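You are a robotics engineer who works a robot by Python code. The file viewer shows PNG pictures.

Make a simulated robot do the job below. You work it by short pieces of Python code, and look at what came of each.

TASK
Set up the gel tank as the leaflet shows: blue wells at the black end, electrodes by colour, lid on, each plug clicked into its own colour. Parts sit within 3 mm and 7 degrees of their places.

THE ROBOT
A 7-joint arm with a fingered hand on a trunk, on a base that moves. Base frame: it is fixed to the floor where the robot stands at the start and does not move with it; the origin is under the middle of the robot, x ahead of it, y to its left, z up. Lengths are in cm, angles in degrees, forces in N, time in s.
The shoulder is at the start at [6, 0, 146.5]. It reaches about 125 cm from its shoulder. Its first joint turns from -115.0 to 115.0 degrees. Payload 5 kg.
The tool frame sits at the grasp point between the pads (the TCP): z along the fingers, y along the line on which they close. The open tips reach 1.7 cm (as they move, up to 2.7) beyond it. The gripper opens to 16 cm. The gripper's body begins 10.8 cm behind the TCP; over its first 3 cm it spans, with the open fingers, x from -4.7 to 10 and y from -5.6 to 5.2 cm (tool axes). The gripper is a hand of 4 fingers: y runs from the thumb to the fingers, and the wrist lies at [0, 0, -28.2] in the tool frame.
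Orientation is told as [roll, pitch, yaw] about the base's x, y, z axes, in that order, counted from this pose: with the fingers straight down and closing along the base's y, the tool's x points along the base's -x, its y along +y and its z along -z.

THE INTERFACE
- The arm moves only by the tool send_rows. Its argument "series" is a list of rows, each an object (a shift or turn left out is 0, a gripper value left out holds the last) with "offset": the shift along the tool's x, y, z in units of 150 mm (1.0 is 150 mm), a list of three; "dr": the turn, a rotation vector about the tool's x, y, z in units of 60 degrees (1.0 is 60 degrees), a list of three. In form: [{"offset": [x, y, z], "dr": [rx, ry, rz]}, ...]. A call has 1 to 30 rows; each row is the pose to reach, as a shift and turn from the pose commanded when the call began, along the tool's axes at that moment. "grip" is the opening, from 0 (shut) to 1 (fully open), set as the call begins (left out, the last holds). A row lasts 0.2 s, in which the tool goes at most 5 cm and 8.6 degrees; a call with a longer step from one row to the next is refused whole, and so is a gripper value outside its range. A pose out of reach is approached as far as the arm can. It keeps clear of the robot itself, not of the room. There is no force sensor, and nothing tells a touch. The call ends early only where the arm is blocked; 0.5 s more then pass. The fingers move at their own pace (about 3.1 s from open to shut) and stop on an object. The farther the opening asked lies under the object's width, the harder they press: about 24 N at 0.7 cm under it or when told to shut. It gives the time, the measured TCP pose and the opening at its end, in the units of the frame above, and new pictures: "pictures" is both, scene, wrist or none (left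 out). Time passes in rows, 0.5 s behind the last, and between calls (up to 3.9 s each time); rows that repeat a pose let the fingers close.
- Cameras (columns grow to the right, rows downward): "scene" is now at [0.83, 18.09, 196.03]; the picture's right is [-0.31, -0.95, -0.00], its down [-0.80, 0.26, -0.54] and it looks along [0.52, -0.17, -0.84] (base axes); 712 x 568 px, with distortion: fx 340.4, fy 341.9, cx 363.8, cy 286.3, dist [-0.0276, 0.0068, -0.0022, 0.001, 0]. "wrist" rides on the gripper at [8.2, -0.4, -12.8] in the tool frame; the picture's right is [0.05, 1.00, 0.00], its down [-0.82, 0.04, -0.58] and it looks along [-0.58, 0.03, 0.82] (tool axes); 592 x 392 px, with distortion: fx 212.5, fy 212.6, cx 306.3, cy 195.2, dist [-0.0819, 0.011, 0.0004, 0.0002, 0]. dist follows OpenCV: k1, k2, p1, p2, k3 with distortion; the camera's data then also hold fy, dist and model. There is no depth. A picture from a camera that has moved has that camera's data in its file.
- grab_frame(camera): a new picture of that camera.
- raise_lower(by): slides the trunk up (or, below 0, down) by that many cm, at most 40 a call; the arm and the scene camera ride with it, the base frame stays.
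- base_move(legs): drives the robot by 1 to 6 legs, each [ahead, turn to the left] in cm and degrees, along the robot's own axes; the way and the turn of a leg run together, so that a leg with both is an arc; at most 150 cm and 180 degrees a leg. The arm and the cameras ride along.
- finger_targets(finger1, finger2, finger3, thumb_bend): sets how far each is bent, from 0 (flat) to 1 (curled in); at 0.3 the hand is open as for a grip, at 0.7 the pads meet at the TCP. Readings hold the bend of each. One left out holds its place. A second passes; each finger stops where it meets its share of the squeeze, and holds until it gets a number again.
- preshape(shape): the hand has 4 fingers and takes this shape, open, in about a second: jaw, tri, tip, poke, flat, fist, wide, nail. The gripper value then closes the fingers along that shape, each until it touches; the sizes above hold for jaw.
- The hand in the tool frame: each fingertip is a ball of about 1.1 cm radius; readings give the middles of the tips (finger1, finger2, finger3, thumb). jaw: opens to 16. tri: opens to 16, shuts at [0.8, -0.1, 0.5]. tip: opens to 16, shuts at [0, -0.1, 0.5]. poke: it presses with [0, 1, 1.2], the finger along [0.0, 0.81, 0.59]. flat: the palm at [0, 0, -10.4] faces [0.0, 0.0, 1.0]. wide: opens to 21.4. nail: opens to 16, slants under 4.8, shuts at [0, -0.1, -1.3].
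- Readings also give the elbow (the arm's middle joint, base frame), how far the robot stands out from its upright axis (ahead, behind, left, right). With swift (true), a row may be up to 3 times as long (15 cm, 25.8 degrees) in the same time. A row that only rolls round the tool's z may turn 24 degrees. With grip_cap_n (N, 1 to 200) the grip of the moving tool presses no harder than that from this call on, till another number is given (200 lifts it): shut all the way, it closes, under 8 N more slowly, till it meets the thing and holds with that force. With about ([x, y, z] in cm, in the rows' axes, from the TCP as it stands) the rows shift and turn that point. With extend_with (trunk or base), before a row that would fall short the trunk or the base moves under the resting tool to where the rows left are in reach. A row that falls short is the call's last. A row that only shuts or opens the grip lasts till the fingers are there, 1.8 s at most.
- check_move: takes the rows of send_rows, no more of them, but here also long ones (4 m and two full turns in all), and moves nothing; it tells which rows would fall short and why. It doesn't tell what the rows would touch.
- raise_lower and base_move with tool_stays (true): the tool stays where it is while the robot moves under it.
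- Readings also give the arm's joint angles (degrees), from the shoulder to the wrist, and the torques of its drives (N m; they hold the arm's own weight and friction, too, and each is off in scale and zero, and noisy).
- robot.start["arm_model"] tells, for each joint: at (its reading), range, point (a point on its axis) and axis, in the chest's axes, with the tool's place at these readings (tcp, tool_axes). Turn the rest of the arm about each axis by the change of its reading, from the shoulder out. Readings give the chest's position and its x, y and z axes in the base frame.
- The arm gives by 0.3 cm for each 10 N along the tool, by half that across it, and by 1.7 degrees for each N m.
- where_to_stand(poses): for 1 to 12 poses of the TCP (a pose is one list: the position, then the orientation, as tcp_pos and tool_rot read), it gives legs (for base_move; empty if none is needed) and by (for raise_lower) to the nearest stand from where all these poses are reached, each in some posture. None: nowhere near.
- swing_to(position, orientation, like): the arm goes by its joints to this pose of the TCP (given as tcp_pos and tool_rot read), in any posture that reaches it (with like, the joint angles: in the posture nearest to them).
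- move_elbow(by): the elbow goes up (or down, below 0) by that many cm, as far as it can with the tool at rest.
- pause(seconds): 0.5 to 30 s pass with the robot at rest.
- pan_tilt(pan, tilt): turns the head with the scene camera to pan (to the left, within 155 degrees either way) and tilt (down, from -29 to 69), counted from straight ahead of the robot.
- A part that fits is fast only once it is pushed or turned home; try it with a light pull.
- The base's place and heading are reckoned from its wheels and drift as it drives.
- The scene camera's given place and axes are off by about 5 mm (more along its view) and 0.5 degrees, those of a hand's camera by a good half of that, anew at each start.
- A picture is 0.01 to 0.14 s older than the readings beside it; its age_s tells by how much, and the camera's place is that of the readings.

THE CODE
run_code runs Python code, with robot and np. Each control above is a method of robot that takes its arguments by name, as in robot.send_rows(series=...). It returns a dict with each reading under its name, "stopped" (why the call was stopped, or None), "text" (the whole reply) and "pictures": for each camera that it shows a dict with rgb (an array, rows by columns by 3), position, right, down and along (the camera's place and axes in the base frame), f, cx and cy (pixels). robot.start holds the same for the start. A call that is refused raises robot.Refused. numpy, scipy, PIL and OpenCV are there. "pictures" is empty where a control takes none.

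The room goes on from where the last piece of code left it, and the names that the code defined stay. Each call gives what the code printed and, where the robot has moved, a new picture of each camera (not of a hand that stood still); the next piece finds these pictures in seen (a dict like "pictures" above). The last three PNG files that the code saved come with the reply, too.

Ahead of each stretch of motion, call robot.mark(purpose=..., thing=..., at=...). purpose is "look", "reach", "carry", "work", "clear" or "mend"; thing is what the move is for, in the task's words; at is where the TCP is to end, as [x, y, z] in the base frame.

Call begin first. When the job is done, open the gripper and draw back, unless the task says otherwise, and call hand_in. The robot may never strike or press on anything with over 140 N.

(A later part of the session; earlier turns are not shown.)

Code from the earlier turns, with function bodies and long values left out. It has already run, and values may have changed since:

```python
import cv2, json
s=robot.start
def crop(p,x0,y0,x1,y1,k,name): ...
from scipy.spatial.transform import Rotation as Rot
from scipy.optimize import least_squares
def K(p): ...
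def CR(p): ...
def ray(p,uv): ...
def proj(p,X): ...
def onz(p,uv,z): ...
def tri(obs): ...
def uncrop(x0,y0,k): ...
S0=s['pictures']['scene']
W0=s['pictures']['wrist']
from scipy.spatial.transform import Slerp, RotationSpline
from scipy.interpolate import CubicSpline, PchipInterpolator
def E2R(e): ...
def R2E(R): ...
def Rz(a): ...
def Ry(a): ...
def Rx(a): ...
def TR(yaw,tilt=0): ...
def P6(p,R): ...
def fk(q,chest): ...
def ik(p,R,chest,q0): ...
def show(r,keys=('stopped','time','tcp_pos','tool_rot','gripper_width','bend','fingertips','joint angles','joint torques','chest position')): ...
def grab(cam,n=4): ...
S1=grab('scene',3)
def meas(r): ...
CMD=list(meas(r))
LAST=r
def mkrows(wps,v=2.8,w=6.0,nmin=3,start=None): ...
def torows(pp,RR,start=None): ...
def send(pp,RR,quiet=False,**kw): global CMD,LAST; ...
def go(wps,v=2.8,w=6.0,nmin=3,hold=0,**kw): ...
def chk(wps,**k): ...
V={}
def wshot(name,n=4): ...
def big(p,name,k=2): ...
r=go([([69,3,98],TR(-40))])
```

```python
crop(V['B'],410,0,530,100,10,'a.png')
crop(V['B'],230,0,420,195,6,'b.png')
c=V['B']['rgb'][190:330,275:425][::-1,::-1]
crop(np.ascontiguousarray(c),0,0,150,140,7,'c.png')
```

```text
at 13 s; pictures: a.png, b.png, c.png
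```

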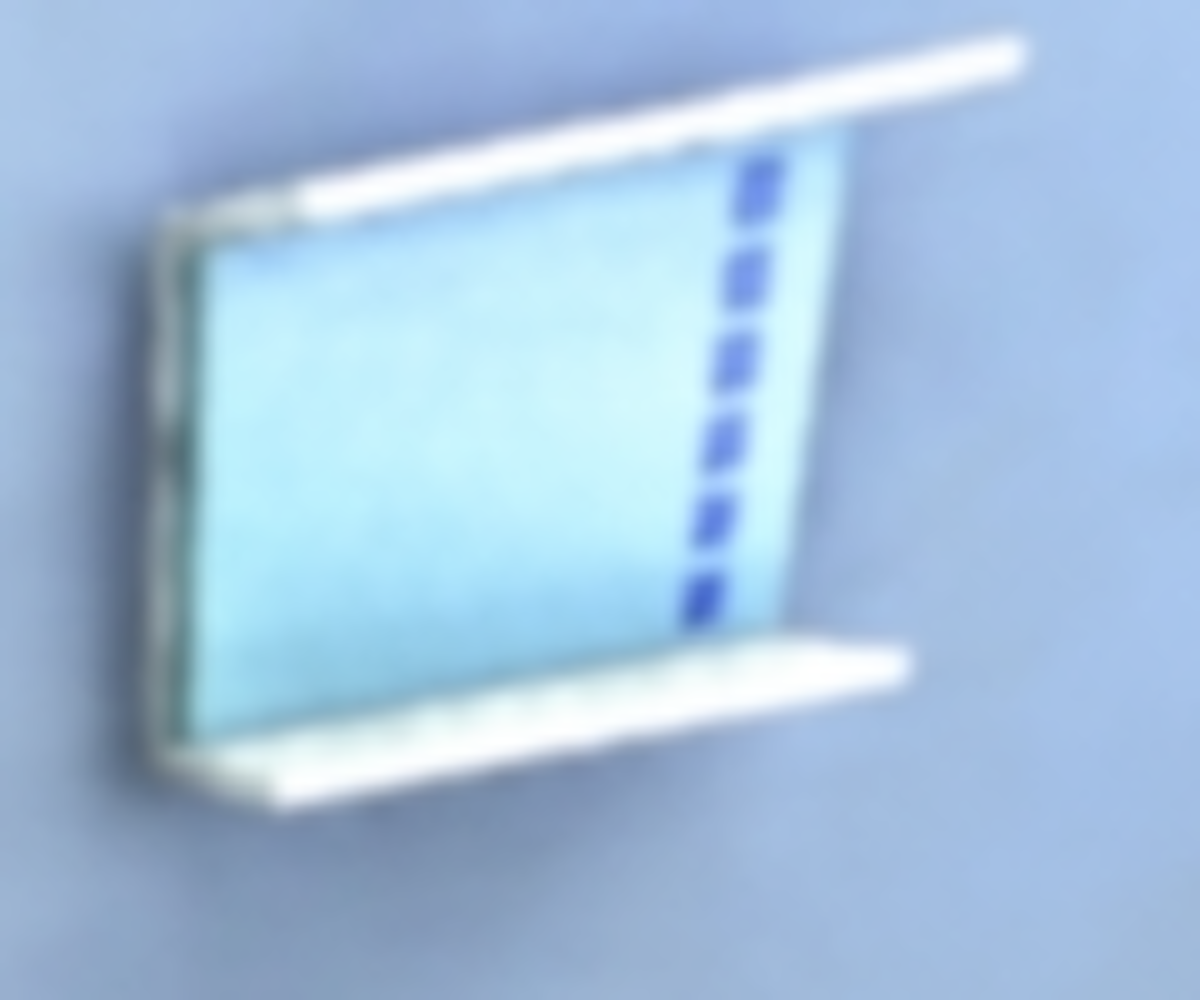

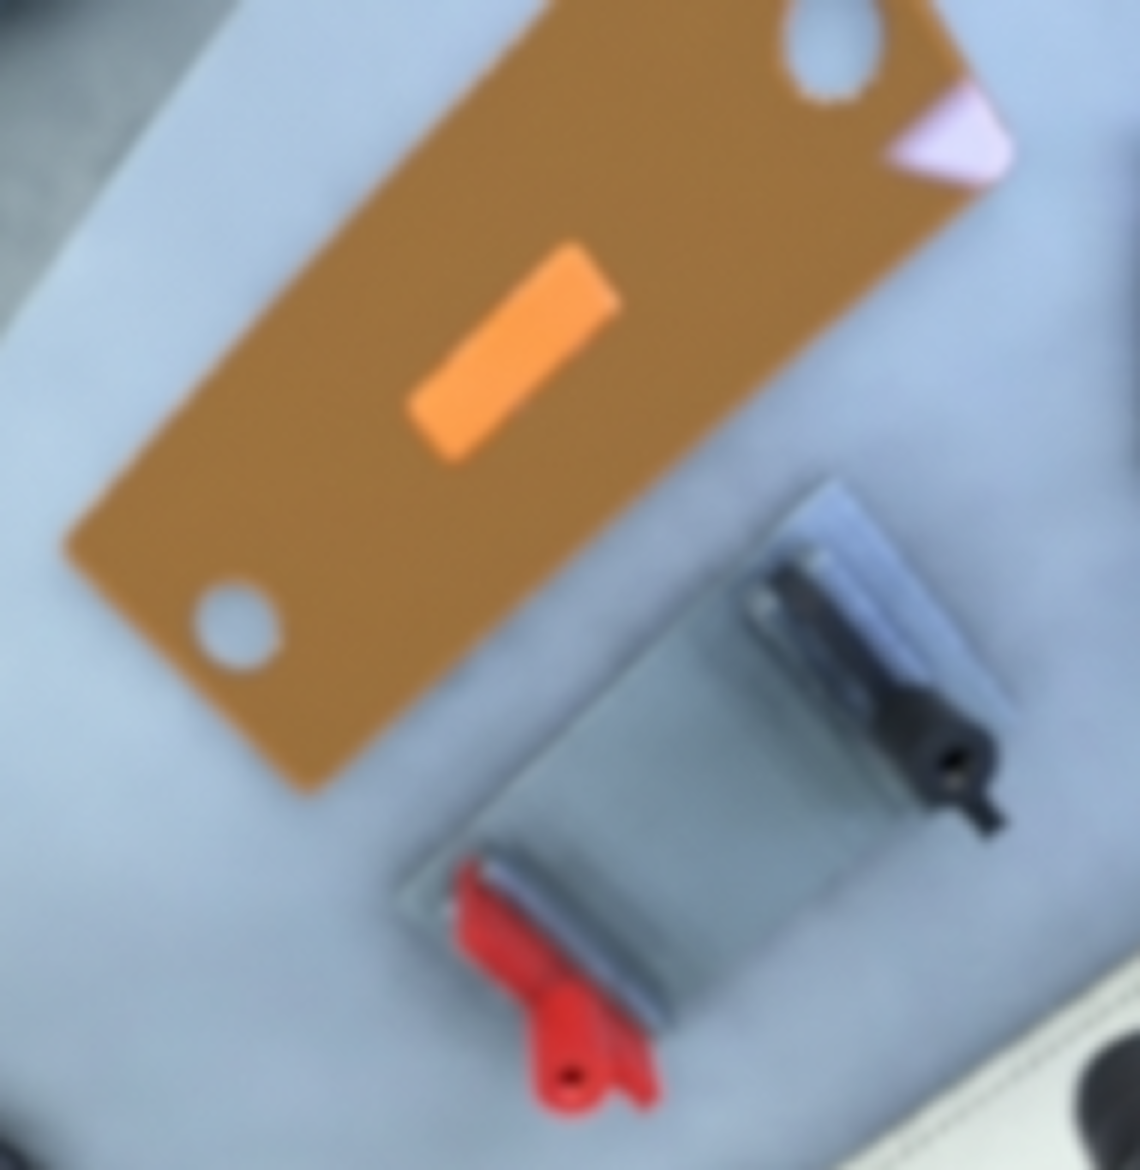

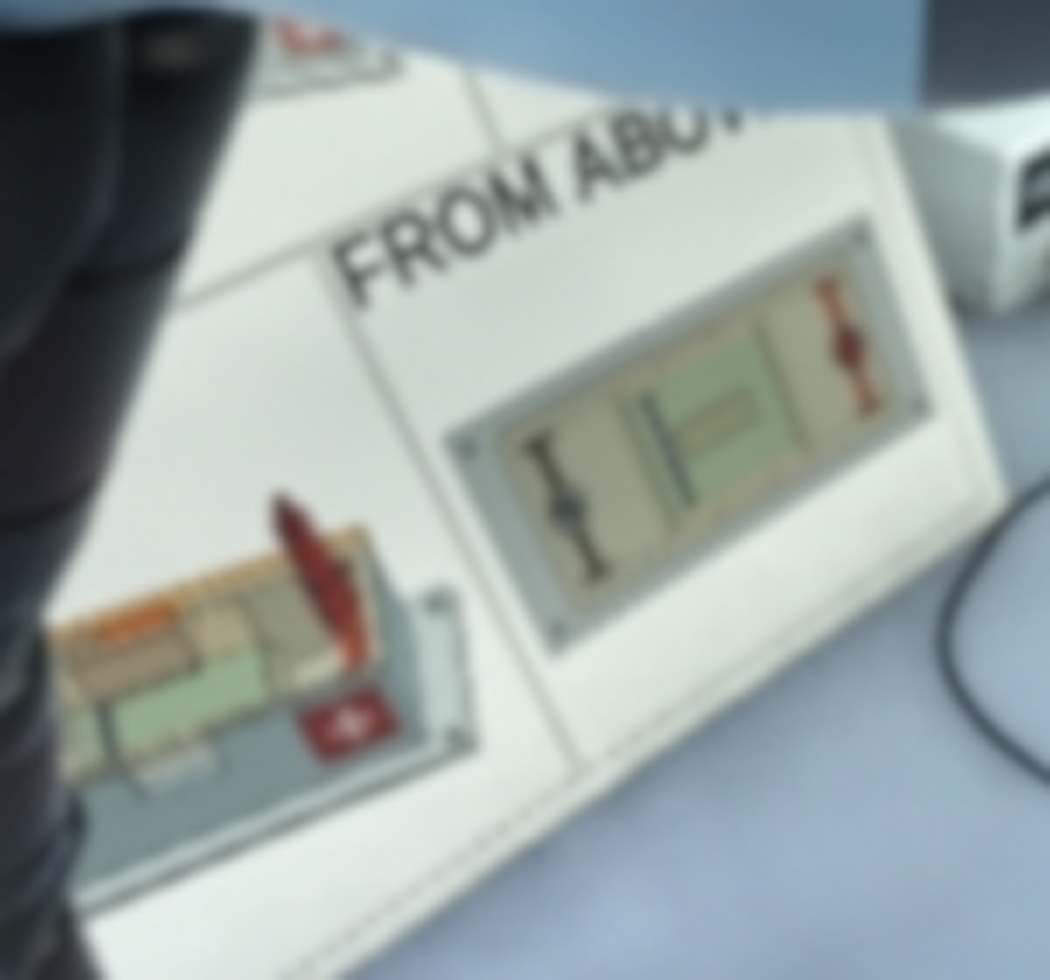

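```python
crop(S1,262,205,372,285,10,'a.png')
crop(S1,380,165,490,245,10,'b.png')
crop(V['A'],485,0,592,170,7,'c.png')
```

```text
at 13 s; pictures: a.png, b.png, c.png
```

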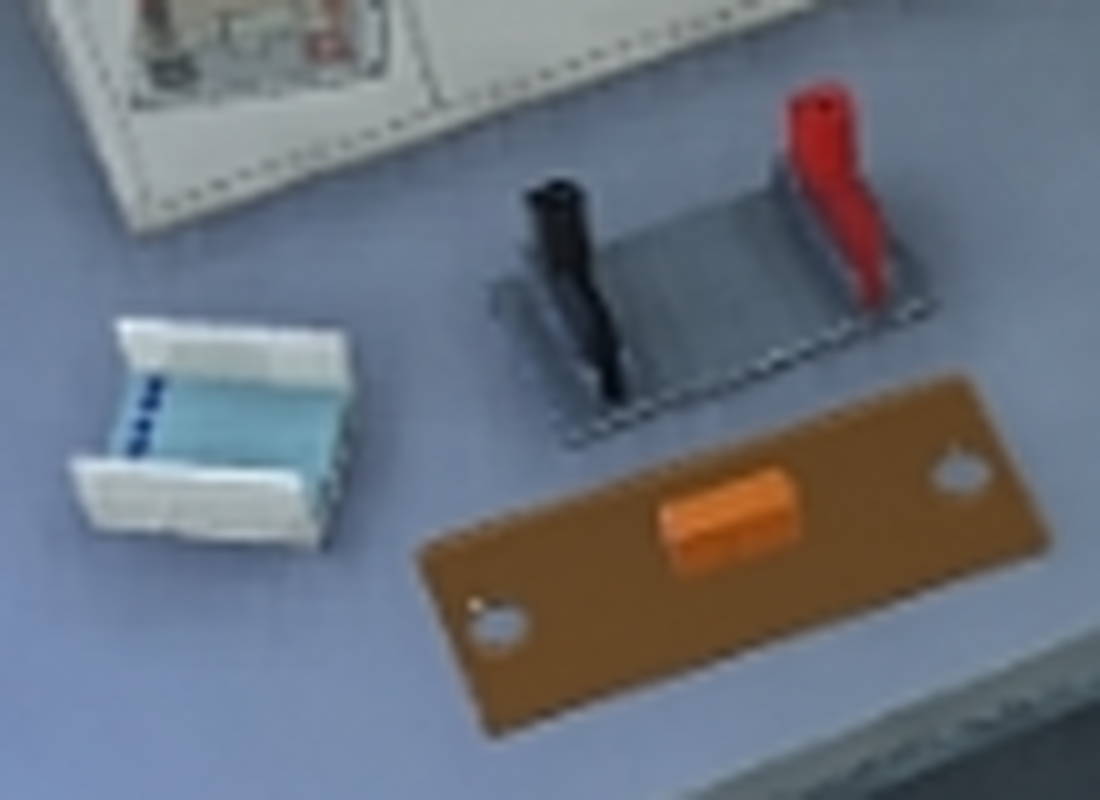

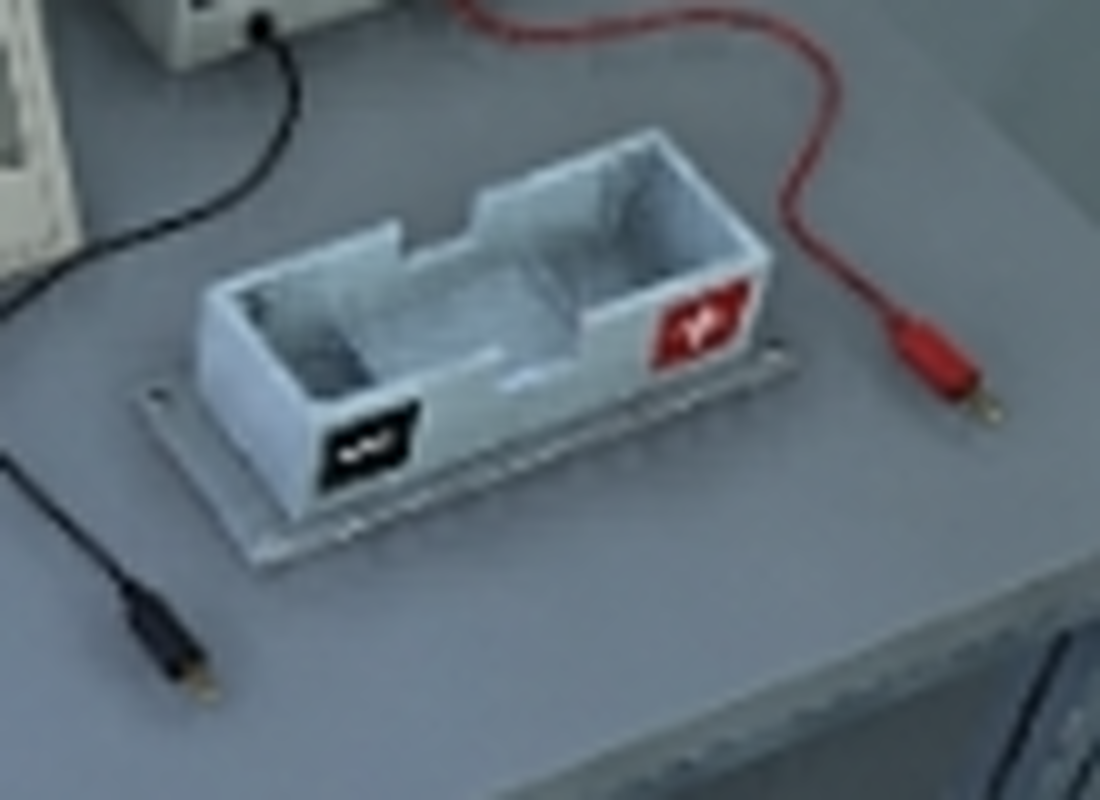

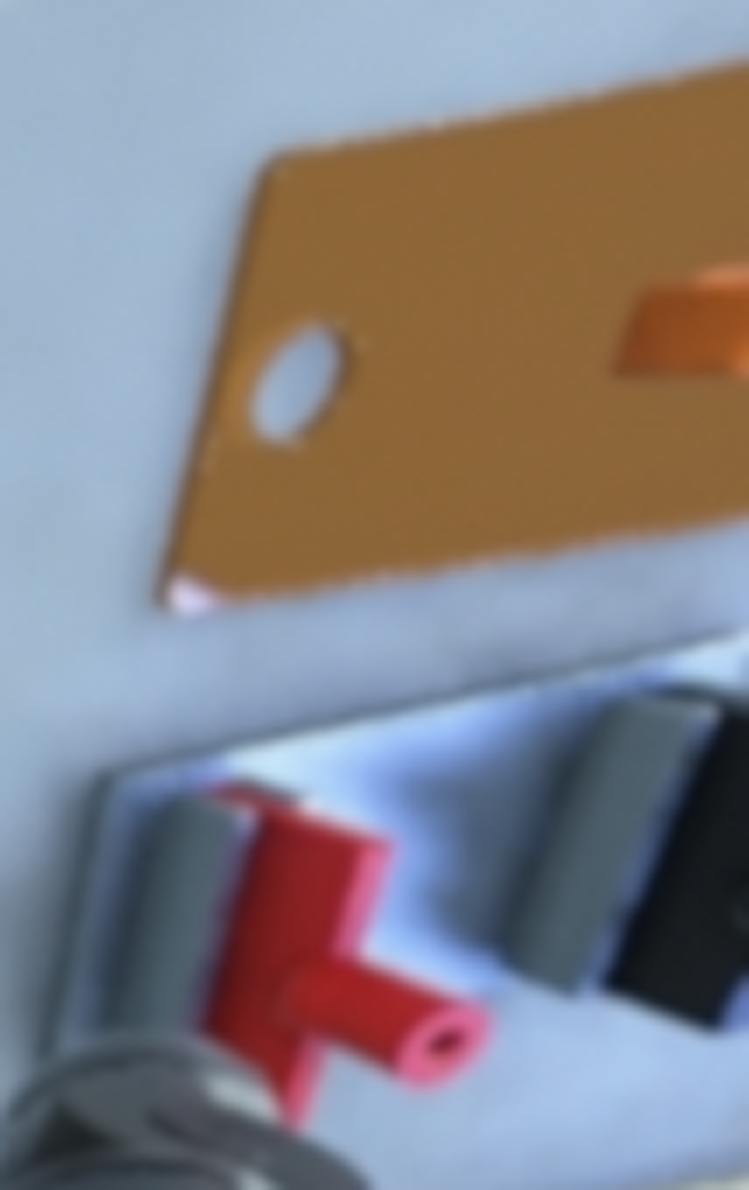

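```python
W0['tcp']=meas(s);V['0']=W0;V['S0']=S0;V['S1']=S1
OB={}
def add(view,x0,y0,k,pts,sig=0.5):
    u=uncrop(x0,y0,k)
    for n,uv in pts.items(): OB.setdefault(n,{})[view]=(np.array(u(*uv)),sig)
add('A',220,110,7,dict(rFR=(132,495),rFL=(1061,267),rBL=(1093,586),rBR=(271,758),sFR=(137,397),sFL=(1064,157),sBL=(1101,469),labR=(264,416),labB=(912,255),pFL=(1103,108),pBL=(1132,487)))
add('A',0,0,2,dict(btip=(817,167),rtip=(382,277),psuR=(570,516),psuB=(643,502),lfR=(749,427),tabR=(233,235)),0.7)
add('A',485,0,7,dict(holeR=(297,384),sockR=(445,1043),lidFR=(268,156),lidBR=(163,612)))
add('B',0,0,2,dict(btip=(415,360),psuB=(544,586),psuR=(504,608),lfR=(562,514),lfL=(975,221),tabR=(211,528),pFL=(438,421),pBL=(518,471)),0.7)
add('B',230,0,6,dict(holeR=(238,626),holeL=(832,40),sockR=(571,1076),sockB=(952,762),lidFR=(60,547),lidBR=(308,800),lidBL=(1022,158),hand=(513,350),rackFL=(835,478),rackFR=(392,900)))
add('B',410,0,10,dict(tFL=(1025,55),tFR=(300,205),tBL=(912,664),tBR=(275,792),w6=(702,600)))
add('S1',262,205,10,dict(holeR=(961,473),holeL=(499,624),sockR=(822,104),sockB=(557,197),lidFR=(1053,545),lidBR=(966,369),lidBL=(415,555),lidFL=(492,742),hand=(724,497),tFL=(70,465),tFR=(302,480),tBL=(117,324),tBR=(343,337),w6=(155,385),lfL=(140,232),rackFL=(570,445),rackFR=(938,305)),0.5)
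add('S1',380,165,10,dict(rFR=(770,258),rFL=(315,412),rBL=(205,293),rBR=(655,127),labR=(701,326),labB=(368,445),sBL=(158,395),btip=(213,695),rtip=(995,420),psuB=(261,26),lfR=(84,250),pFL=(258,563),pBL=(135,395)),0.5)
add('S0',280,260,10,dict(holeR=(790,405),holeL=(421,537),lidFR=(865,463),lidBR=(793,312),lidBL=(352,475),lidFL=(418,633),hand=(603,437),lfL=(120,188)),0.5)
add('S0',370,215,10,dict(rFR=(703,318),rFL=(330,467),rBL=(240,355),rBR=(613,200),labR=(647,371),labB=(371,484),psuB=(290,84),psuR=(444,27),lfR=(139,285)),0.5)
add('0',230,180,3,dict(labR=(284,224),labB=(446,213),psuR=(261,345),psuB=(336,341),rtip=(175,156),lidFL=(944,73)),0.7)
CAL=dict(w=np.zeros(6),s=np.zeros(6),v={})
def corr(p,c,dv=None):
    q=dict(p);R=CR(p);pos=p['position']+R.T@c[:3];R=Rot.from_rotvec(np.radians(c[3:])).as_matrix().T@R
    if dv is not None:
        Rd=Rot.from_rotvec(np.radians(dv[3:])).as_matrix();c0=p['tcp'][0] if 'tcp' in p else pos
        pos=c0+Rd@(pos-c0)+dv[:3];R=R@Rd.T
    q['position']=pos;q['right'],q['down'],q['along']=R;return q
def cam(n,cal=None):
    cal=cal or CAL
    return corr(V[n],cal['s'] if n[0]=='S' else cal['w'],cal['v'].get(n))
PT={}
def BA(verbose=True,extra=None):
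    global CAL
    names=[n for n in OB if len(OB[n])>=2];views=sorted({v for n in names for v in OB[n]})
    X0=np.array([tri([(cam(v),OB[n][v][0]) for v in OB[n]])[0] for n in names])
    idx={v:[i for i,n in enumerate(names) if v in OB[n]] for v in views}
    uv={v:np.array([OB[names[i]][v][0] for i in idx[v]]) for v in views};sg={v:np.array([OB[names[i]][v][1] for i in idx[v]]) for v in views}
    nv=len(views)
    def un(x): return dict(w=x[:6],s=x[6:12],v={v:x[12+6*i:18+6*i] for i,v in enumerate(views)}),x[12+6*nv:].reshape(-1,3)
    def f(x):
        c,X=un(x);o=[x[:6]/.3,x[6:12]/np.array([.5,.5,.8,.5,.5,.5]),(x[12:12+6*nv].reshape(-1,6)/np.array([.04,.04,.04,.07,.07,.07])).ravel()]
        for v in views: o.append(((proj(cam(v,c),X[idx[v]])-uv[v])/sg[v][:,None]).ravel())
        if extra: o.append(extra(dict(zip(names,X)),c))
        return np.concatenate(o)
    r=least_squares(f,np.r_[CAL['w'],CAL['s'],np.zeros(6*nv),X0.ravel()],loss='soft_l1',f_scale=2)
    CAL,X=un(r.x);PT.update(dict(zip(names,X)));sd=np.sqrt(np.diag(np.linalg.inv(r.jac.T@r.jac)))
    print('w',CAL['w'],sd[:6],'s',CAL['s'],sd[6:12])
    if verbose:
        for i,n in enumerate(names): print(n,PT[n],sd[12+6*nv+3*i:][:3],{v:tuple(np.round(proj(cam(v),PT[n])[0]-OB[n][v][0],1).tolist()) for v in OB[n]})
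BA()
```

```text
w [ 0.29  0.15  0.09  0.03 -0.17 -0.49] [0.21 0.24 0.26 0.2  0.17 0.19] s [-0.17  0.2  -0.24 -0.38 -0.29 -0.39] [0.39 0.4  0.5  0.2  0.18 0.21]
rFR [ 75.93 -37.98  86.8 ] [0.41 0.36 0.71] {'A': (0.1, 0.0), 'S1': (0.2, 0.0), 'S0': (0.1, 0.1)}
rFL [ 72.83 -20.28  87.61] [0.23 0.2  0.4 ] {'A': (0.1, 0.3), 'S1': (0.5, 0.4), 'S0': (0.0, 0.2)}
rBL [ 80.08 -19.08  86.94] [0.25 0.19 0.4 ] {'A': (-0.1, -0.4), 'S1': (-0.1, -0.4), 'S0': (-0.2, -0.6)}
rBR [ 82.68 -36.77  87.13] [0.65 0.38 0.82] {'A': (0.1, 0.1), 'S1': (0.2, 0.2), 'S0': (-0.0, 0.0)}
sBL [ 80.04 -17.76  82.63] [0.26 0.2  0.44] {'A': (-0.0, -0.0), 'S1': (-0.0, -0.1)}
labR [ 75.43 -35.54  84.97] [0.25 0.22 0.43] {'A': (-0.0, -0.0), 'S1': (-0.0, -0.2), 'S0': (-0.0, -0.1), '0': (0.1, -0.3)}
labB [ 73.37 -22.48  85.12] [0.22 0.2  0.39] {'A': (-0.1, -0.0), 'S1': (-0.1, 0.1), 'S0': (-0.1, -0.1), '0': (0.2, 0.1)}
pFL [ 71.78 -18.25  82.54] [0.22 0.21 0.36] {'A': (-0.0, 0.2), 'B': (-0.3, -0.3), 'S1': (-0.1, 0.0)}
pBL [ 80.59 -16.99  82.49] [0.21 0.19 0.38] {'A': (-0.1, -0.5), 'B': (0.2, 0.6), 'S1': (-0.4, -0.4)}
btip [ 66.67 -14.68  82.79] [0.23 0.22 0.35] {'A': (-0.0, -0.1), 'B': (-0.0, 0.1), 'S1': (-0.1, 0.1)}
rtip [ 70.45 -44.75  82.7 ] [0.26 0.25 0.41] {'A': (0.0, -0.2), 'S1': (-0.1, -0.3), '0': (-0.2, -0.2)}
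psuR [ 97.02 -35.49  83.47] [0.27 0.21 0.44] {'A': (0.0, -0.1), 'B': (0.3, 0.5), 'S0': (0.2, 0.1), '0': (0.1, -0.3)}
psuB [ 96.1  -27.76  83.26] [0.25 0.2  0.43] {'A': (0.4, 0.5), 'B': (0.0, 0.2), 'S1': (0.1, 0.3), 'S0': (0.1, -0.0), '0': (-0.2, -0.5)}
lfR [ 87.68 -17.67  82.59] [0.23 0.19 0.4 ] {'A': (-0.2, -0.2), 'B': (-0.1, 0.3), 'S1': (-0.3, -0.1), 'S0': (-0.0, 0.2)}
tabR [ 65.94 -55.08  82.17] [0.25 0.49 0.56] {'A': (-0.0, -0.0), 'B': (0.0, 0.0)}
holeR [64.28  0.53 82.32] [0.24 0.22 0.34] {'A': (-0.0, 0.1), 'B': (-0.0, -0.1), 'S1': (0.0, -0.0), 'S0': (0.2, -0.2)}
sockR [74.19  1.82 89.01] [0.21 0.19 0.33] {'A': (0.0, -0.2), 'B': (0.2, 0.2), 'S1': (0.4, 0.2)}
lidFR [60.84 -1.38 82.27] [0.25 0.23 0.33] {'A': (0.0, 0.1), 'B': (-0.0, -0.0), 'S1': (-0.0, -0.1), 'S0': (0.1, 0.2)}
lidBR [68.06 -0.73 82.45] [0.23 0.21 0.34] {'A': (0.1, 0.2), 'B': (-0.1, -0.1), 'S1': (-0.1, 0.2), 'S0': (0.1, 0.1)}
lfL [81.43 23.42 82.85] [0.36 0.26 0.48] {'B': (0.0, 0.1), 'S1': (-0.0, -0.0), 'S0': (0.1, 0.1)}
holeL [62.92 15.56 82.29] [0.26 0.23 0.4 ] {'B': (0.1, -0.0), 'S1': (0.1, 0.1), 'S0': (0.1, -0.1)}
sockB [72.68 10.61 89.33] [0.32 0.2  0.53] {'B': (0.1, 0.0), 'S1': (0.2, 0.1)}
lidBL [66.47 17.59 82.16] [0.27 0.24 0.42] {'B': (-0.2, -0.0), 'S1': (-0.3, -0.1), 'S0': (-0.3, -0.2)}
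hand [63.52  8.15 84.98] [0.25 0.21 0.4 ] {'B': (0.0, -0.0), 'S1': (0.1, 0.0), 'S0': (-0.1, -0.0)}
rackFL [69.32 12.11 82.07] [0.27 0.22 0.49] {'B': (-0.2, 0.0), 'S1': (-0.6, -0.1)}
rackFR [71.21 -0.8  82.14] [0.28 0.23 0.52] {'B': (0.0, -0.0), 'S1': (0.1, -0.0)}
tFL [70.72 26.88 84.95] [0.28 0.28 0.41] {'B': (-0.0, -0.0), 'S1': (-0.0, -0.0)}
tFR [67.86 20.17 85.06] [0.26 0.25 0.42] {'B': (0.1, 0.0), 'S1': (0.2, 0.1)}
tBL [75.71 24.61 85.12] [0.3  0.28 0.44] {'B': (-0.0, -0.0), 'S1': (-0.1, -0.1)}
tBR [72.84 17.93 85.3 ] [0.29 0.24 0.47] {'B': (0.0, 0.0), 'S1': (0.0, 0.0)}
w6 [74.68 23.95 82.96] [0.3  0.28 0.46] {'B': (0.1, 0.1), 'S1': (0.2, 0.2)}
lidFL [58.97 16.7  82.19] [0.26 0.26 0.45] {'S1': (0.1, -0.2), 'S0': (-0.1, 0.3), '0': (-0.0, 0.0)}
at 13 s; pictures: none, as the robot has not moved
```

```python
a1=uncrop(240,90,4.5);a0=uncrop(260,170,9)
print(tri([(cam('S1'),a1(3,185)),(cam('S0'),a0(45,335))]))
print(tri([(cam('S1'),a1(590,30)),(cam('S0'),a0(985,33))]))
# leaflet plane from points seen by wrist B and scene: centre of "from above" red post
cB=lambda u,v:(424-((u+.5)/7-.5),329-((v+.5)/7-.5))
print(tri([(cam('S1'),a1(610,382)),(cam('B'),cB(848,350))]))
print(tri([(cam('S1'),a1(444,330)),(cam('B'),cB(335,247))]))
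def onplane(p,uv,X0,n):
    d=ray(p,uv);return p['position']+d*((np.array(X0)-p['position'])@n)/(d@n)
TC=np.array([77.9,-28.5,0]);TY=8.5
def toT(X): return Rz(-TY)@(X-TC)
def frT(X): return np.array(X,float)@Rz(TY).T+TC
uA=uncrop(220,110,7);U=Rz(TY)[:,0]
for n,uv in dict(rFR=(132,495),rFL=(1061,267),rBL=(1093,586),rBR=(271,758),nBR=(594,694),nBL=(738,662),nFL=(668,387),nFR=(497,432)).items(): print(n,toT(onz(cam('A'),uA(*uv),87.1)))
for n,uv in dict(nb1=(594,643),nb2=(727,612)).items(): print(n,toT(onplane(cam('A'),uA(*uv),frT([3.55,0,0]),U)))
for n,uv in dict(plat=(640,566),platL=(825,522),platR=(490,600),floorL=(890,495),floorR=(420,612),rib1=(340,707),rib2=(293,712),rib3=(996,567),rib4=(1040,558)).items(): print(n,toT(onplane(cam('A'),uA(*uv),frT([3.1,0,0]),U)))
uS=uncrop(380,165,10)
for n,uv in dict(nb=(440,243),nt=(398,220),nt2=(477,193)).items(): print(n,toT(onplane(cam('S1'),uS(*uv),frT([3.55,0,0]),U)))
for n,uv in dict(nb=(522,386),nt=(582,322),nt2=(500,358)).items(): print(n,toT(onplane(cam('S1'),uS(*uv),frT([-3.55,0,0]),U)))
def sharp(im,s=1.2,amt=1.2):
    f=im.astype(np.float32);return np.clip(f+amt*(f-cv2.GaussianBlur(f,(0,0),s)),0,255).astype(np.uint8)
crop(sharp(V['A']['rgb']),235,130,385,222,8,'a.png')
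```

```text
(array([ 96.8 ,  25.68, 108.22]), [array([-0.3,  0.1]), array([ 0.2, -0.1])])
(array([102.57, -15.68, 108.24]), [array([-0.1, -0. ]), array([0.1, 0. ])])
(array([ 90.43, -13.77,  87.88]), [array([0. , 0.1]), array([0.1, 0.2])])
(array([92.21, -1.48, 94.2 ]), [array([0., 0.]), array([0.1, 0. ])])
rFR [-3.5  -8.94 87.1 ]
rFL [-3.59  8.97 87.1 ]
rBL [ 3.49  8.97 87.1 ]
rBR [ 3.51 -8.91 87.1 ]
nBR [ 3.58 -1.54 87.1 ]
nBL [ 3.53  1.59 87.1 ]
nFL [-3.05  1.69 87.1 ]
nFR [-2.97 -1.64 87.1 ]
nb1 [ 3.55 -1.55 85.33]
nb2 [ 3.55  1.47 85.24]
plat [ 3.1  -0.36 83.38]
platL [ 3.1   3.96 83.25]
platR [ 3.1  -3.97 83.42]
floorL [ 3.1   5.53 82.73]
floorR [ 3.1  -5.71 83.27]
rib1 [ 3.1  -7.24 86.33]
rib2 [ 3.1  -8.4  86.14]
rib3 [ 3.1  7.2 86.3]
rib4 [ 3.1   8.11 86.32]
nb [ 3.55 -0.48 85.26]
nt [ 3.55  1.48 87.02]
nt2 [ 3.55 -1.66 87.  ]
nb [-3.55  0.63 85.24]
nt [-3.55 -1.3  87.28]
nt2 [-3.55  1.82 86.98]
at 13 s; pictures: a.png
```

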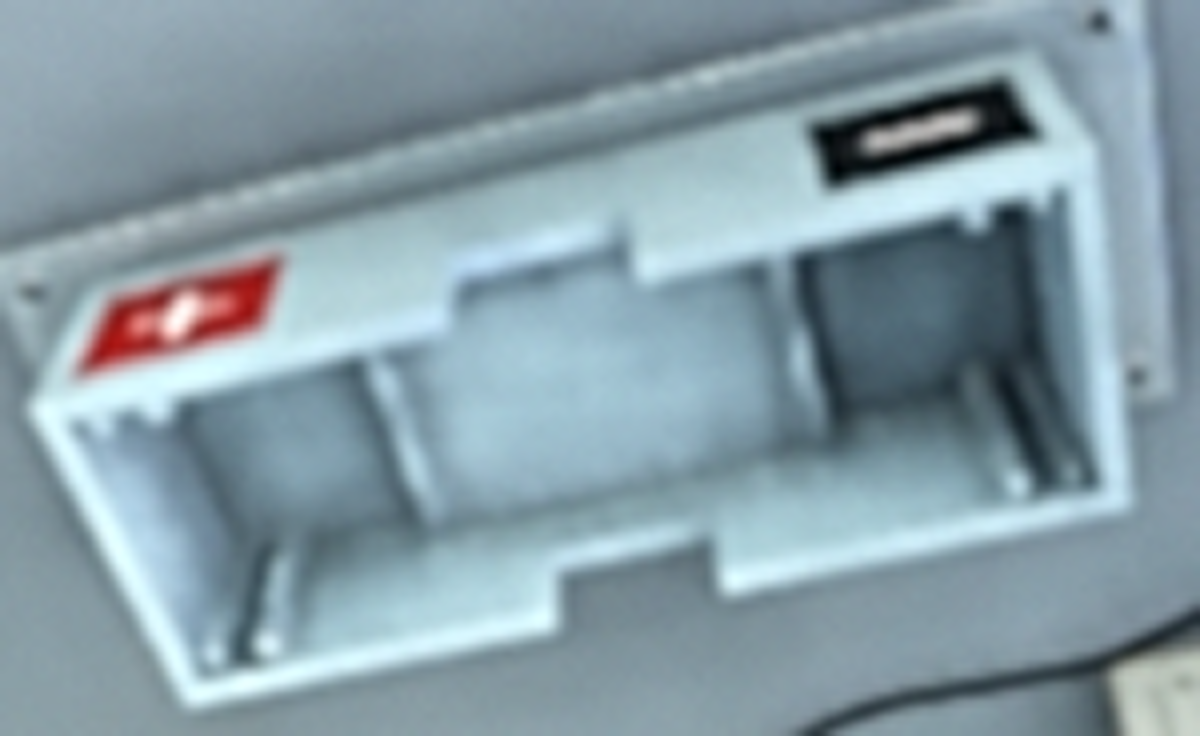

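```python
r=go([([71.0,16,96],TR(-90)),([71.8,22.4,91],TR(-113))],grip=9.0/16)
wshot('C');big(V['C'],'a.png')
```

```text
{'stopped': None, 'time': 16.1, 'tcp_pos': [71.65, 22.26, 90.8], 'tool_rot': [0.0, -0.1, -113.0], 'gripper_width': 8.91, 'bend': [0.01, 0.48, 0.02, 0.47], 'fingertips': [[2.99, 12.38, -1.39], [0.02, 5.52, 0.58], [-2.97, 12.4, -1.5], [0.02, -5.77, 0.43]], 'joint angles': [-20.7, 41.3, -2.6, 98.0, 2.5, 40.9, 39.8], 'joint torques': [-0.22, -55.22, -2.3, -14.94, -0.45, 0.26, -0.64], 'chest position': [-0.11, -0.08, 116.53]}
err [-0.15 -0.14 -0.2 ] [-0.09  0.04  0.  ] rows 15
at 16 s; pictures: scene, wrist, a.png
```

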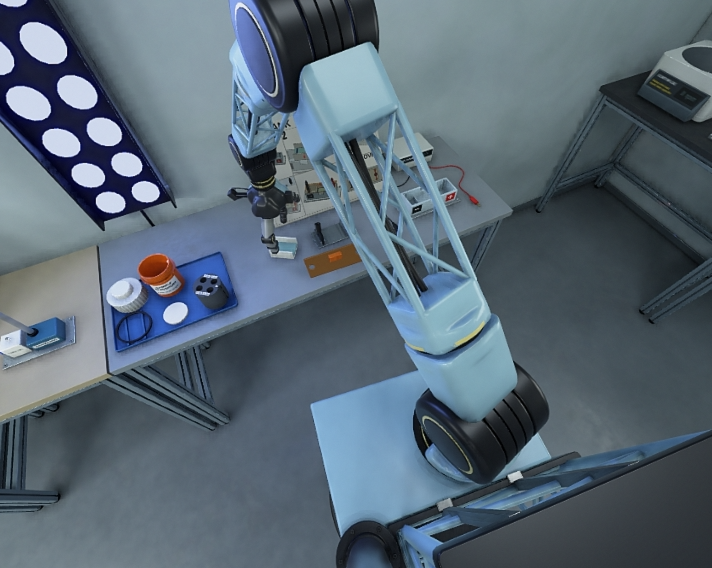

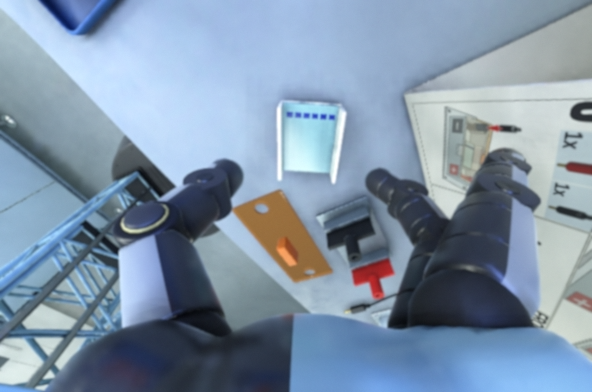

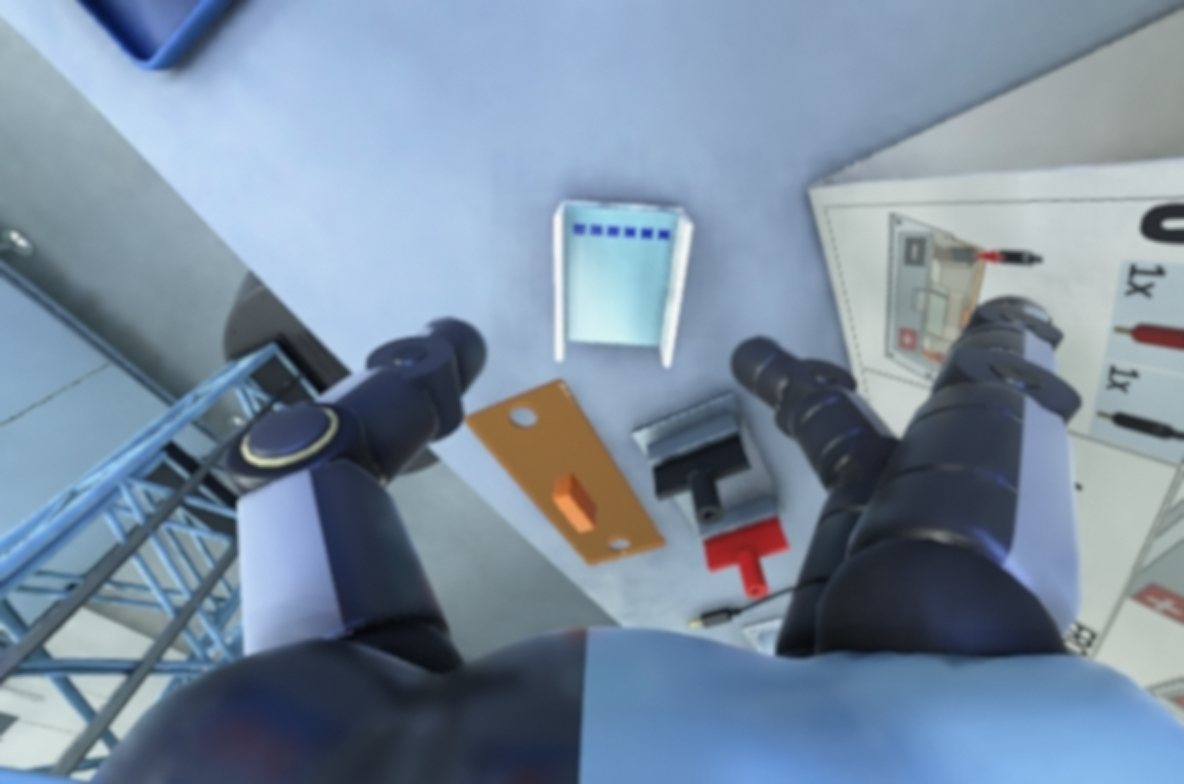

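```python
print(LAST['text'])
crop(V['C'],265,90,365,195,10,'a.png')
crop(V['C'],225,180,405,320,7,'b.png')
crop(V['C'],195,140,425,215,5,'c.png')
```

```text
time: 16.1
tcp_pos: [71.65, 22.26, 90.8]
tool_rot: [0.0, -0.1, -113.0]
gripper_width: 8.91
shape: tip
bend: [0.01, 0.48, 0.02, 0.47]
fingertips: [[2.99, 12.38, -1.39], [0.02, 5.52, 0.58], [-2.97, 12.4, -1.5], [0.02, -5.77, 0.43]]
joint angles: [-20.7, 41.3, -2.6, 98.0, 2.5, 40.9, 39.8]
joint torques: [-0.22, -55.22, -2.3, -14.94, -0.45, 0.26, -0.64]
elbow: [40.08, 12.43, 151.16]
joints allow a turn about the tool's z of: [170.0, -260.0]
trunk travel left (down, up): [-52.0, 47.0]
robot x, y, heading: [0.25, -0.12, 0.0]
stands out: [86.2, 31.0, 35.0, 35.0]
chest position: [-0.11, -0.08, 116.53]
chest axes: [[1.0, 0.0, 0.0], [0.0, 1.0, 0.0001], [0.0, -0.0001, 1.0]]
head pan, tilt: [-17.9, 57.2]
at 16 s; pictures: a.png, b.png, c.png
```

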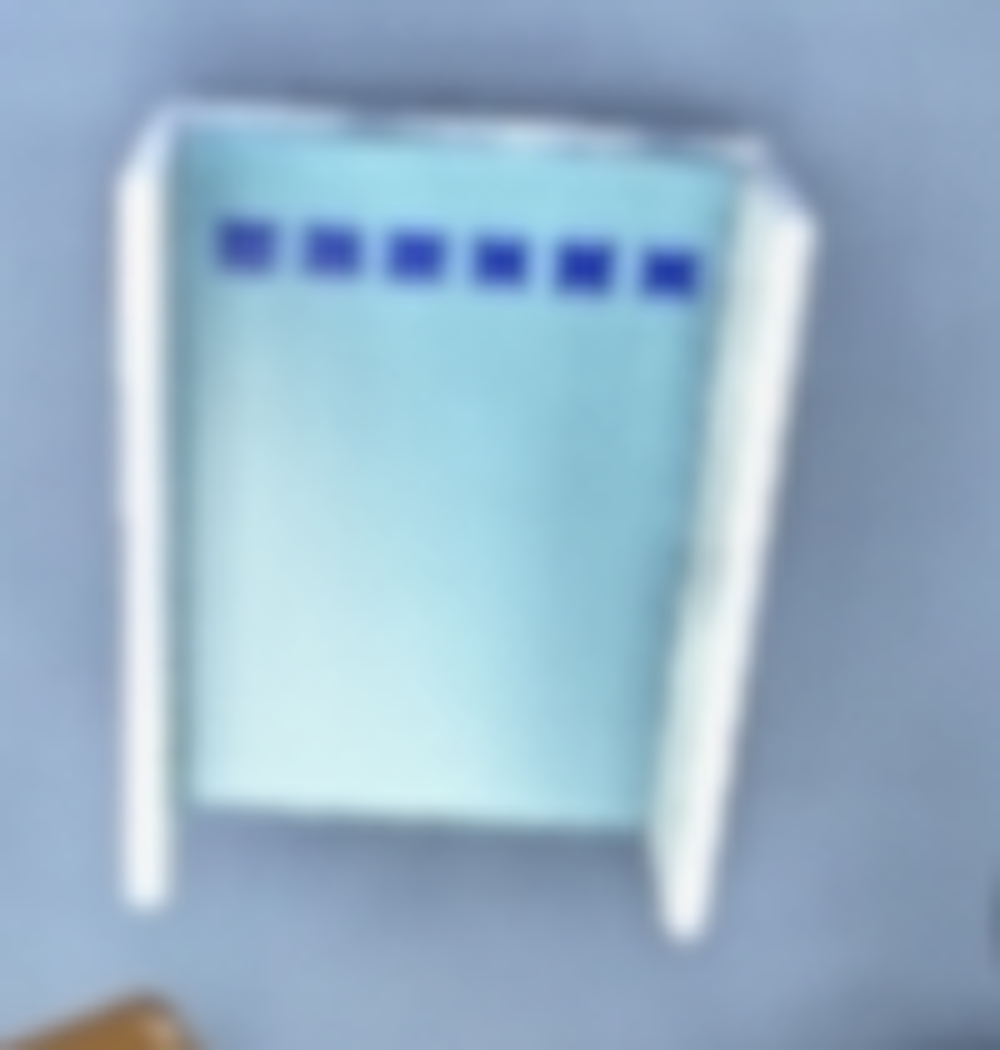

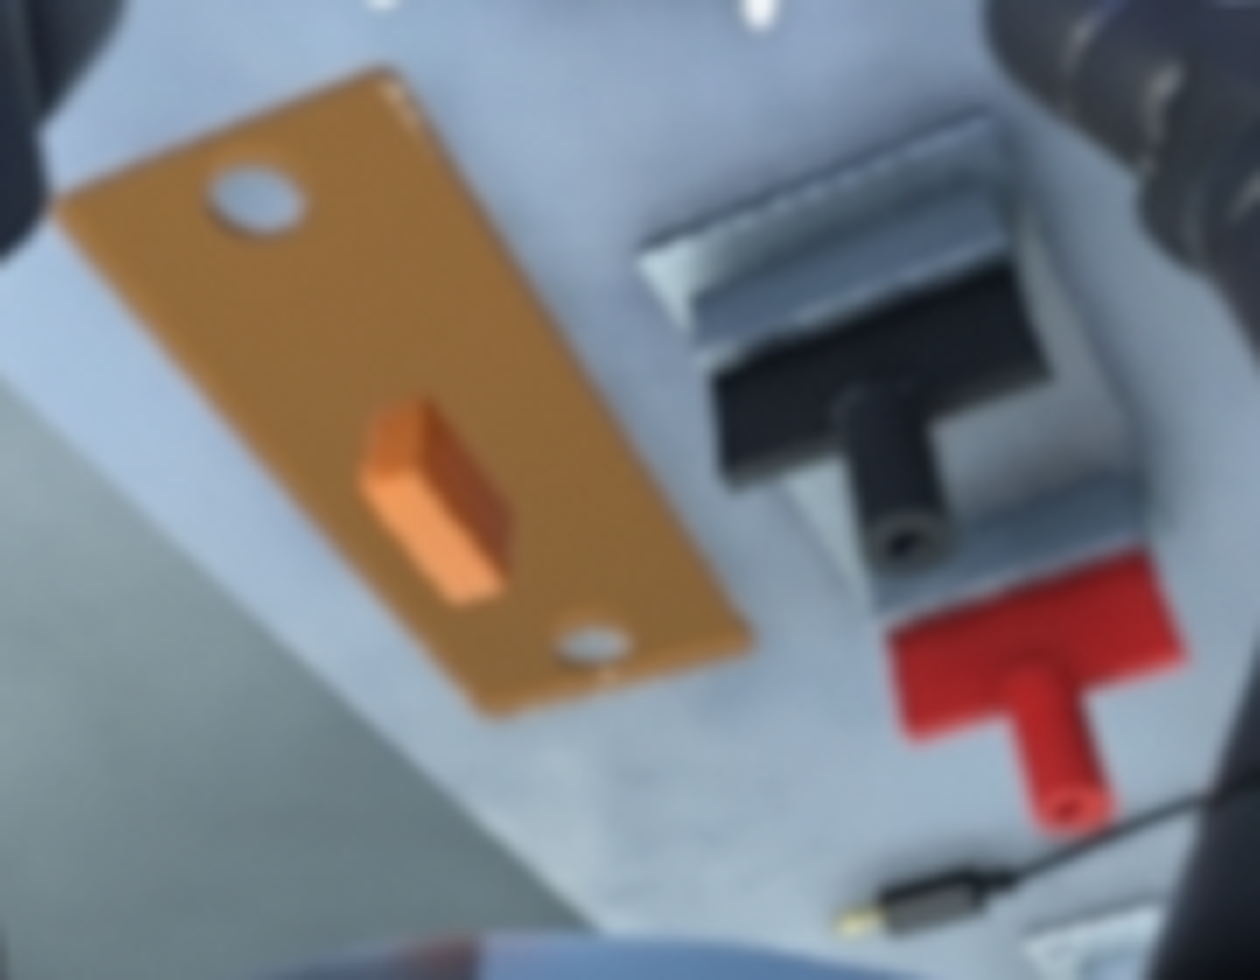

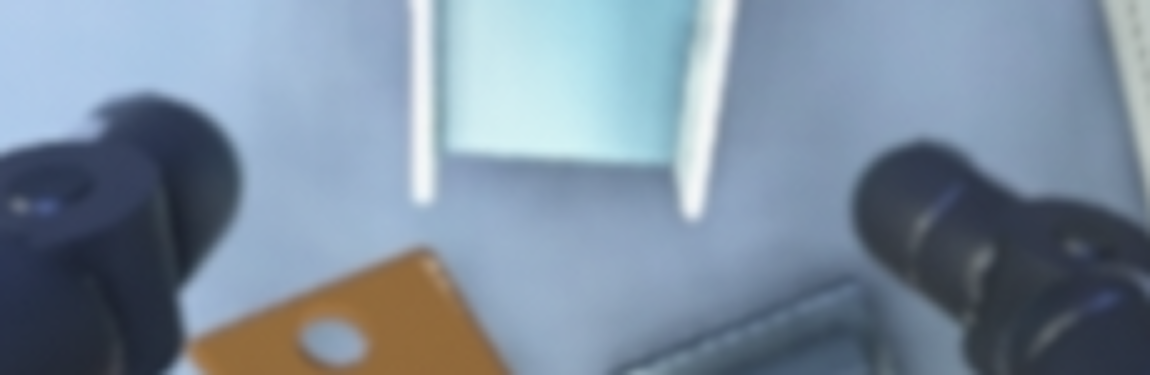

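```python
add('B',410,0,10,dict(w1=(757,190),w2=(746,277),w3=(735,361),w4=(724,443),w5=(713,522),w6=(702,599)),0.25)
add('C',265,90,10,dict(w1=(248,246),w2=(332,251),w3=(416,256),w4=(501,262),w5=(585,268),w6=(669,273)),0.25)
add('C',265,90,10,dict(tFL=(141,178),tFR=(147,908),tBL=(790,220),tBR=(685,941)))
add('C',225,180,7,dict(holeL=(257,200),holeR=(593,645),sockB=(901,541),sockR=(1069,808),lidFL=(50,203),lidBL=(390,62),lidBR=(758,648),lidFR=(488,722),rackFL=(636,255),btip=(836,926),pFL=(1023,940)))
add('C',0,0,2,dict(lfL=(809,189)),0.7)
def edgepts(im,P,N,rng=2.5,col=None):
    f=cv2.GaussianBlur(im.astype(np.float32),(0,0),0.5);ts=np.arange(-rng-1,rng+1.01,0.25)
    from scipy.ndimage import map_coordinates
    G=P[:,None,:]+ts[None,:,None]*N[:,None,:]
    val=np.stack([map_coordinates(f[...,c],[G[...,1],G[...,0]],order=3,mode='nearest') for c in range(3)],-1)
    d=(val[:,4:]-val[:,:-4]);g=np.linalg.norm(d,axis=-1) if col is None else d@np.array(col,float)
    tt=ts[2:-2];out=[];st=[]
    for gi in g:
        j=int(np.argmax(gi));ok=0<j<len(gi)-1
        o=0.25*0.5*(gi[j-1]-gi[j+1])/(gi[j-1]-2*gi[j]+gi[j+1]-1e-9) if ok else 0
        out.append(tt[j]+o);st.append(gi[j] if ok else 0)
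    return P+np.array(out)[:,None]*N,np.array(st)
def ballfit(p,c,rad,a0,a1):
    an=np.radians(np.linspace(a0,a1,30));N=np.c_[np.cos(an),np.sin(an)];E,st=edgepts(p['rgb'],np.array(c)+rad*N,N,3)
    D=np.array([ray(p,e) for e in E[st>5]]);x=np.linalg.lstsq(D,np.ones(len(D)),rcond=None)[0]
    d=x/np.linalg.norm(x);return d,np.arccos(1/np.linalg.norm(x)),E
uc=uncrop(195,140,5);pC=V['C'];pt,Rt=pC['tcp']
for nm,c,rad,a0,a1,i in [('f2',uc(920,205),13,120,300,1),('th',uc(155,180),17,-90,30,3)]:
    d,al,E=ballfit(pC,c,rad,a0,a1);X=pt+Rt@np.array(pC['tips'][i]);dist=np.linalg.norm(X-pC['position'])
    print(nm,proj(pC,pC['position']+d*dist),'radius',dist*np.sin(al),'nominal',proj(pC,X),'cal',proj(corr(pC,CAL['w']),X))
BA()
for nm,i in [('f2',1),('th',3)]: print(proj(corr(pC,CAL['w']),pt+Rt@np.array(pC['tips'][i])))
print(CAL['v'])
```

```text
f2 [[378.76 181.4 ]] radius 1.0138181485466315 nominal [[380.23 183.3 ]] cal [[377.59 181.93]]
th [[225.25 176.1 ]] radius 1.2448986511727274 nominal [[228.51 177.75]] cal [[225.01 175.07]]
w [ 0.12  0.22  0.14 -0.07 -0.1  -0.55] [0.11 0.2  0.25 0.13 0.11 0.14] s [-0.01  0.13 -0.14 -0.36 -0.29 -0.46] [0.36 0.38 0.4  0.18 0.17 0.17]
rFR [ 76.   -38.11  86.88] [0.39 0.31 0.68] {'A': (0.1, 0.0), 'S1': (0.1, 0.0), 'S0': (0.1, 0.1)}
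rFL [ 72.9  -20.44  87.65] [0.15 0.11 0.38] {'A': (0.1, 0.3), 'S1': (0.5, 0.4), 'S0': (0.0, 0.3)}
rBL [ 80.14 -19.23  86.98] [0.19 0.11 0.39] {'A': (-0.1, -0.4), 'S1': (-0.1, -0.4), 'S0': (-0.2, -0.6)}
rBR [ 82.73 -36.89  87.21] [0.63 0.34 0.8 ] {'A': (0.1, 0.1), 'S1': (0.2, 0.2), 'S0': (-0.0, 0.0)}
sBL [ 80.09 -17.91  82.69] [0.2  0.12 0.42] {'A': (-0.0, -0.0), 'S1': (-0.0, -0.1)}
labR [ 75.48 -35.67  85.08] [0.19 0.14 0.4 ] {'A': (-0.0, -0.0), 'S1': (-0.0, -0.2), 'S0': (-0.0, -0.1), '0': (0.1, -0.3)}
labB [ 73.42 -22.63  85.2 ] [0.14 0.1  0.37] {'A': (-0.0, -0.0), 'S1': (-0.0, 0.1), 'S0': (-0.0, -0.1), '0': (0.1, 0.1)}
pFL [ 71.84 -18.4   82.53] [0.1  0.1  0.33] {'A': (-0.0, -0.0), 'B': (-0.1, -0.6), 'S1': (-0.1, 0.2), 'C': (0.5, 0.2)}
pBL [ 80.63 -17.15  82.57] [0.13 0.1  0.35] {'A': (-0.1, -0.5), 'B': (0.2, 0.6), 'S1': (-0.4, -0.4)}
btip [ 66.72 -14.85  82.77] [0.11 0.11 0.33] {'A': (-0.1, -0.2), 'B': (0.2, -0.1), 'S1': (-0.2, 0.2), 'C': (0.2, 0.2)}
rtip [ 70.54 -44.87  82.79] [0.18 0.18 0.39] {'A': (0.0, -0.2), 'S1': (-0.2, -0.4), '0': (-0.2, -0.3)}
psuR [ 97.02 -35.58  83.61] [0.25 0.16 0.39] {'A': (-0.0, -0.1), 'B': (0.3, 0.5), 'S0': (0.2, 0.1), '0': (0.2, -0.4)}
psuB [ 96.1  -27.87  83.38] [0.22 0.14 0.38] {'A': (0.4, 0.5), 'B': (0.0, 0.2), 'S1': (0.1, 0.2), 'S0': (0.2, -0.0), '0': (-0.2, -0.6)}
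lfR [ 87.7  -17.81  82.68] [0.18 0.11 0.37] {'A': (-0.2, -0.2), 'B': (-0.1, 0.3), 'S1': (-0.3, -0.2), 'S0': (-0.0, 0.2)}
tabR [ 66.05 -55.13  82.29] [0.17 0.43 0.5 ] {'A': (-0.0, -0.1), 'B': (0.1, 0.1)}
holeR [64.33  0.35 82.34] [0.1  0.1  0.32] {'A': (-0.1, 0.1), 'B': (0.1, -0.3), 'S1': (0.0, 0.0), 'S0': (0.2, -0.2), 'C': (-0.0, 0.2)}
sockR [74.22  1.64 89.06] [0.08 0.08 0.32] {'A': (-0.0, -0.2), 'B': (0.3, 0.2), 'S1': (0.4, 0.2), 'C': (-0.1, 0.0)}
lidFR [60.88 -1.6  82.37] [0.11 0.1  0.32] {'A': (0.3, 0.0), 'B': (-0.4, 0.2), 'S1': (0.1, -0.3), 'S0': (0.2, 0.1), 'C': (0.2, -0.8)}
lidBR [68.1  -0.91 82.47] [0.1  0.09 0.32] {'A': (-0.0, 0.2), 'B': (-0.0, -0.2), 'S1': (-0.1, 0.3), 'S0': (0.1, 0.1), 'C': (0.1, 0.2)}
lfL [81.77 23.41 82.49] [0.1  0.09 0.36] {'B': (-0.1, 0.4), 'S1': (-0.5, 0.2), 'S0': (-0.3, 0.1), 'C': (-0.1, 0.2)}
holeL [62.96 15.37 82.28] [0.12 0.09 0.33] {'B': (0.1, -0.1), 'S1': (0.2, 0.2), 'S0': (0.1, -0.0), 'C': (0.2, 0.0)}
sockB [72.87 10.46 89.  ] [0.09 0.07 0.32] {'B': (0.1, -0.1), 'S1': (0.2, 0.5), 'C': (0.2, 0.1)}
lidBL [66.5  17.36 82.23] [0.11 0.09 0.33] {'B': (-0.2, -0.0), 'S1': (-0.3, -0.2), 'S0': (-0.2, -0.2), 'C': (-0.1, -0.1)}
hand [63.56  7.95 85.  ] [0.12 0.09 0.39] {'B': (0.0, -0.0), 'S1': (0.1, 0.0), 'S0': (-0.0, -0.0)}
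rackFL [69.24 11.87 82.39] [0.1  0.09 0.34] {'B': (-0.3, -0.4), 'S1': (-0.5, -0.5), 'C': (0.4, -0.0)}
rackFR [71.25 -0.99 82.19] [0.19 0.15 0.51] {'B': (0.0, -0.0), 'S1': (0.1, -0.1)}
tFL [70.7  26.58 85.08] [0.1  0.1  0.33] {'B': (-0.0, -0.1), 'S1': (0.2, -0.3), 'C': (0.0, -0.1)}
tFR [67.87 19.95 85.1 ] [0.11 0.09 0.33] {'B': (0.1, -0.1), 'S1': (0.3, 0.1), 'C': (0.1, -0.0)}
tBL [75.75 24.43 85.1 ] [0.09 0.09 0.33] {'B': (-0.0, -0.0), 'S1': (-0.1, -0.1), 'C': (-0.0, 0.0)}
tBR [72.95 17.78 85.17] [0.09 0.08 0.33] {'B': (0.0, 0.1), 'S1': (-0.1, 0.2), 'C': (-0.1, 0.0)}
w6 [74.68 23.73 82.99] [0.08 0.09 0.33] {'B': (0.0, 0.0), 'S1': (0.3, 0.2), 'C': (-0.0, -0.0)}
lidFL [59.08 16.53 82.16] [0.14 0.12 0.33] {'S1': (-0.1, -0.3), 'S0': (-0.2, 0.2), '0': (-0.5, -0.0), 'C': (-0.1, 0.1)}
w1 [70.98 25.3  82.99] [0.1  0.09 0.33] {'B': (0.0, 0.1), 'C': (-0.1, -0.0)}
w2 [71.72 24.99 83.  ] [0.1  0.09 0.33] {'B': (0.0, 0.0), 'C': (-0.0, -0.0)}
w3 [72.46 24.68 83.  ] [0.09 0.09 0.33] {'B': (0.0, 0.0), 'C': (-0.0, -0.0)}
w4 [73.2  24.36 83.  ] [0.09 0.09 0.33] {'B': (0.0, 0.0), 'C': (-0.0, -0.0)}
w5 [73.94 24.04 83.  ] [0.09 0.09 0.33] {'B': (0.0, 0.0), 'C': (-0.0, -0.0)}
[[379.82 180.71]]
[[226.81 173.6 ]]
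{'0': array([-0.01, -0.01, -0.02, -0.03,  0.05, -0.02]), 'A': array([-0.02,  0.01, -0.01,  0.  ,  0.02,  0.  ]), 'B': array([ 0.04, -0.01,  0.02, -0.03, -0.04, -0.04]), 'C': array([-0.01,  0.01,  0.01, -0.03,  0.  ,  0.07]), 'S0': array([-0.  ,  0.  ,  0.  ,  0.  ,  0.02, -0.01]), 'S1': array([ 0.  ,  0.  , -0.  ,  0.  , -0.01,  0.02])}
at 16 s; pictures: none, as the robot has not moved
```

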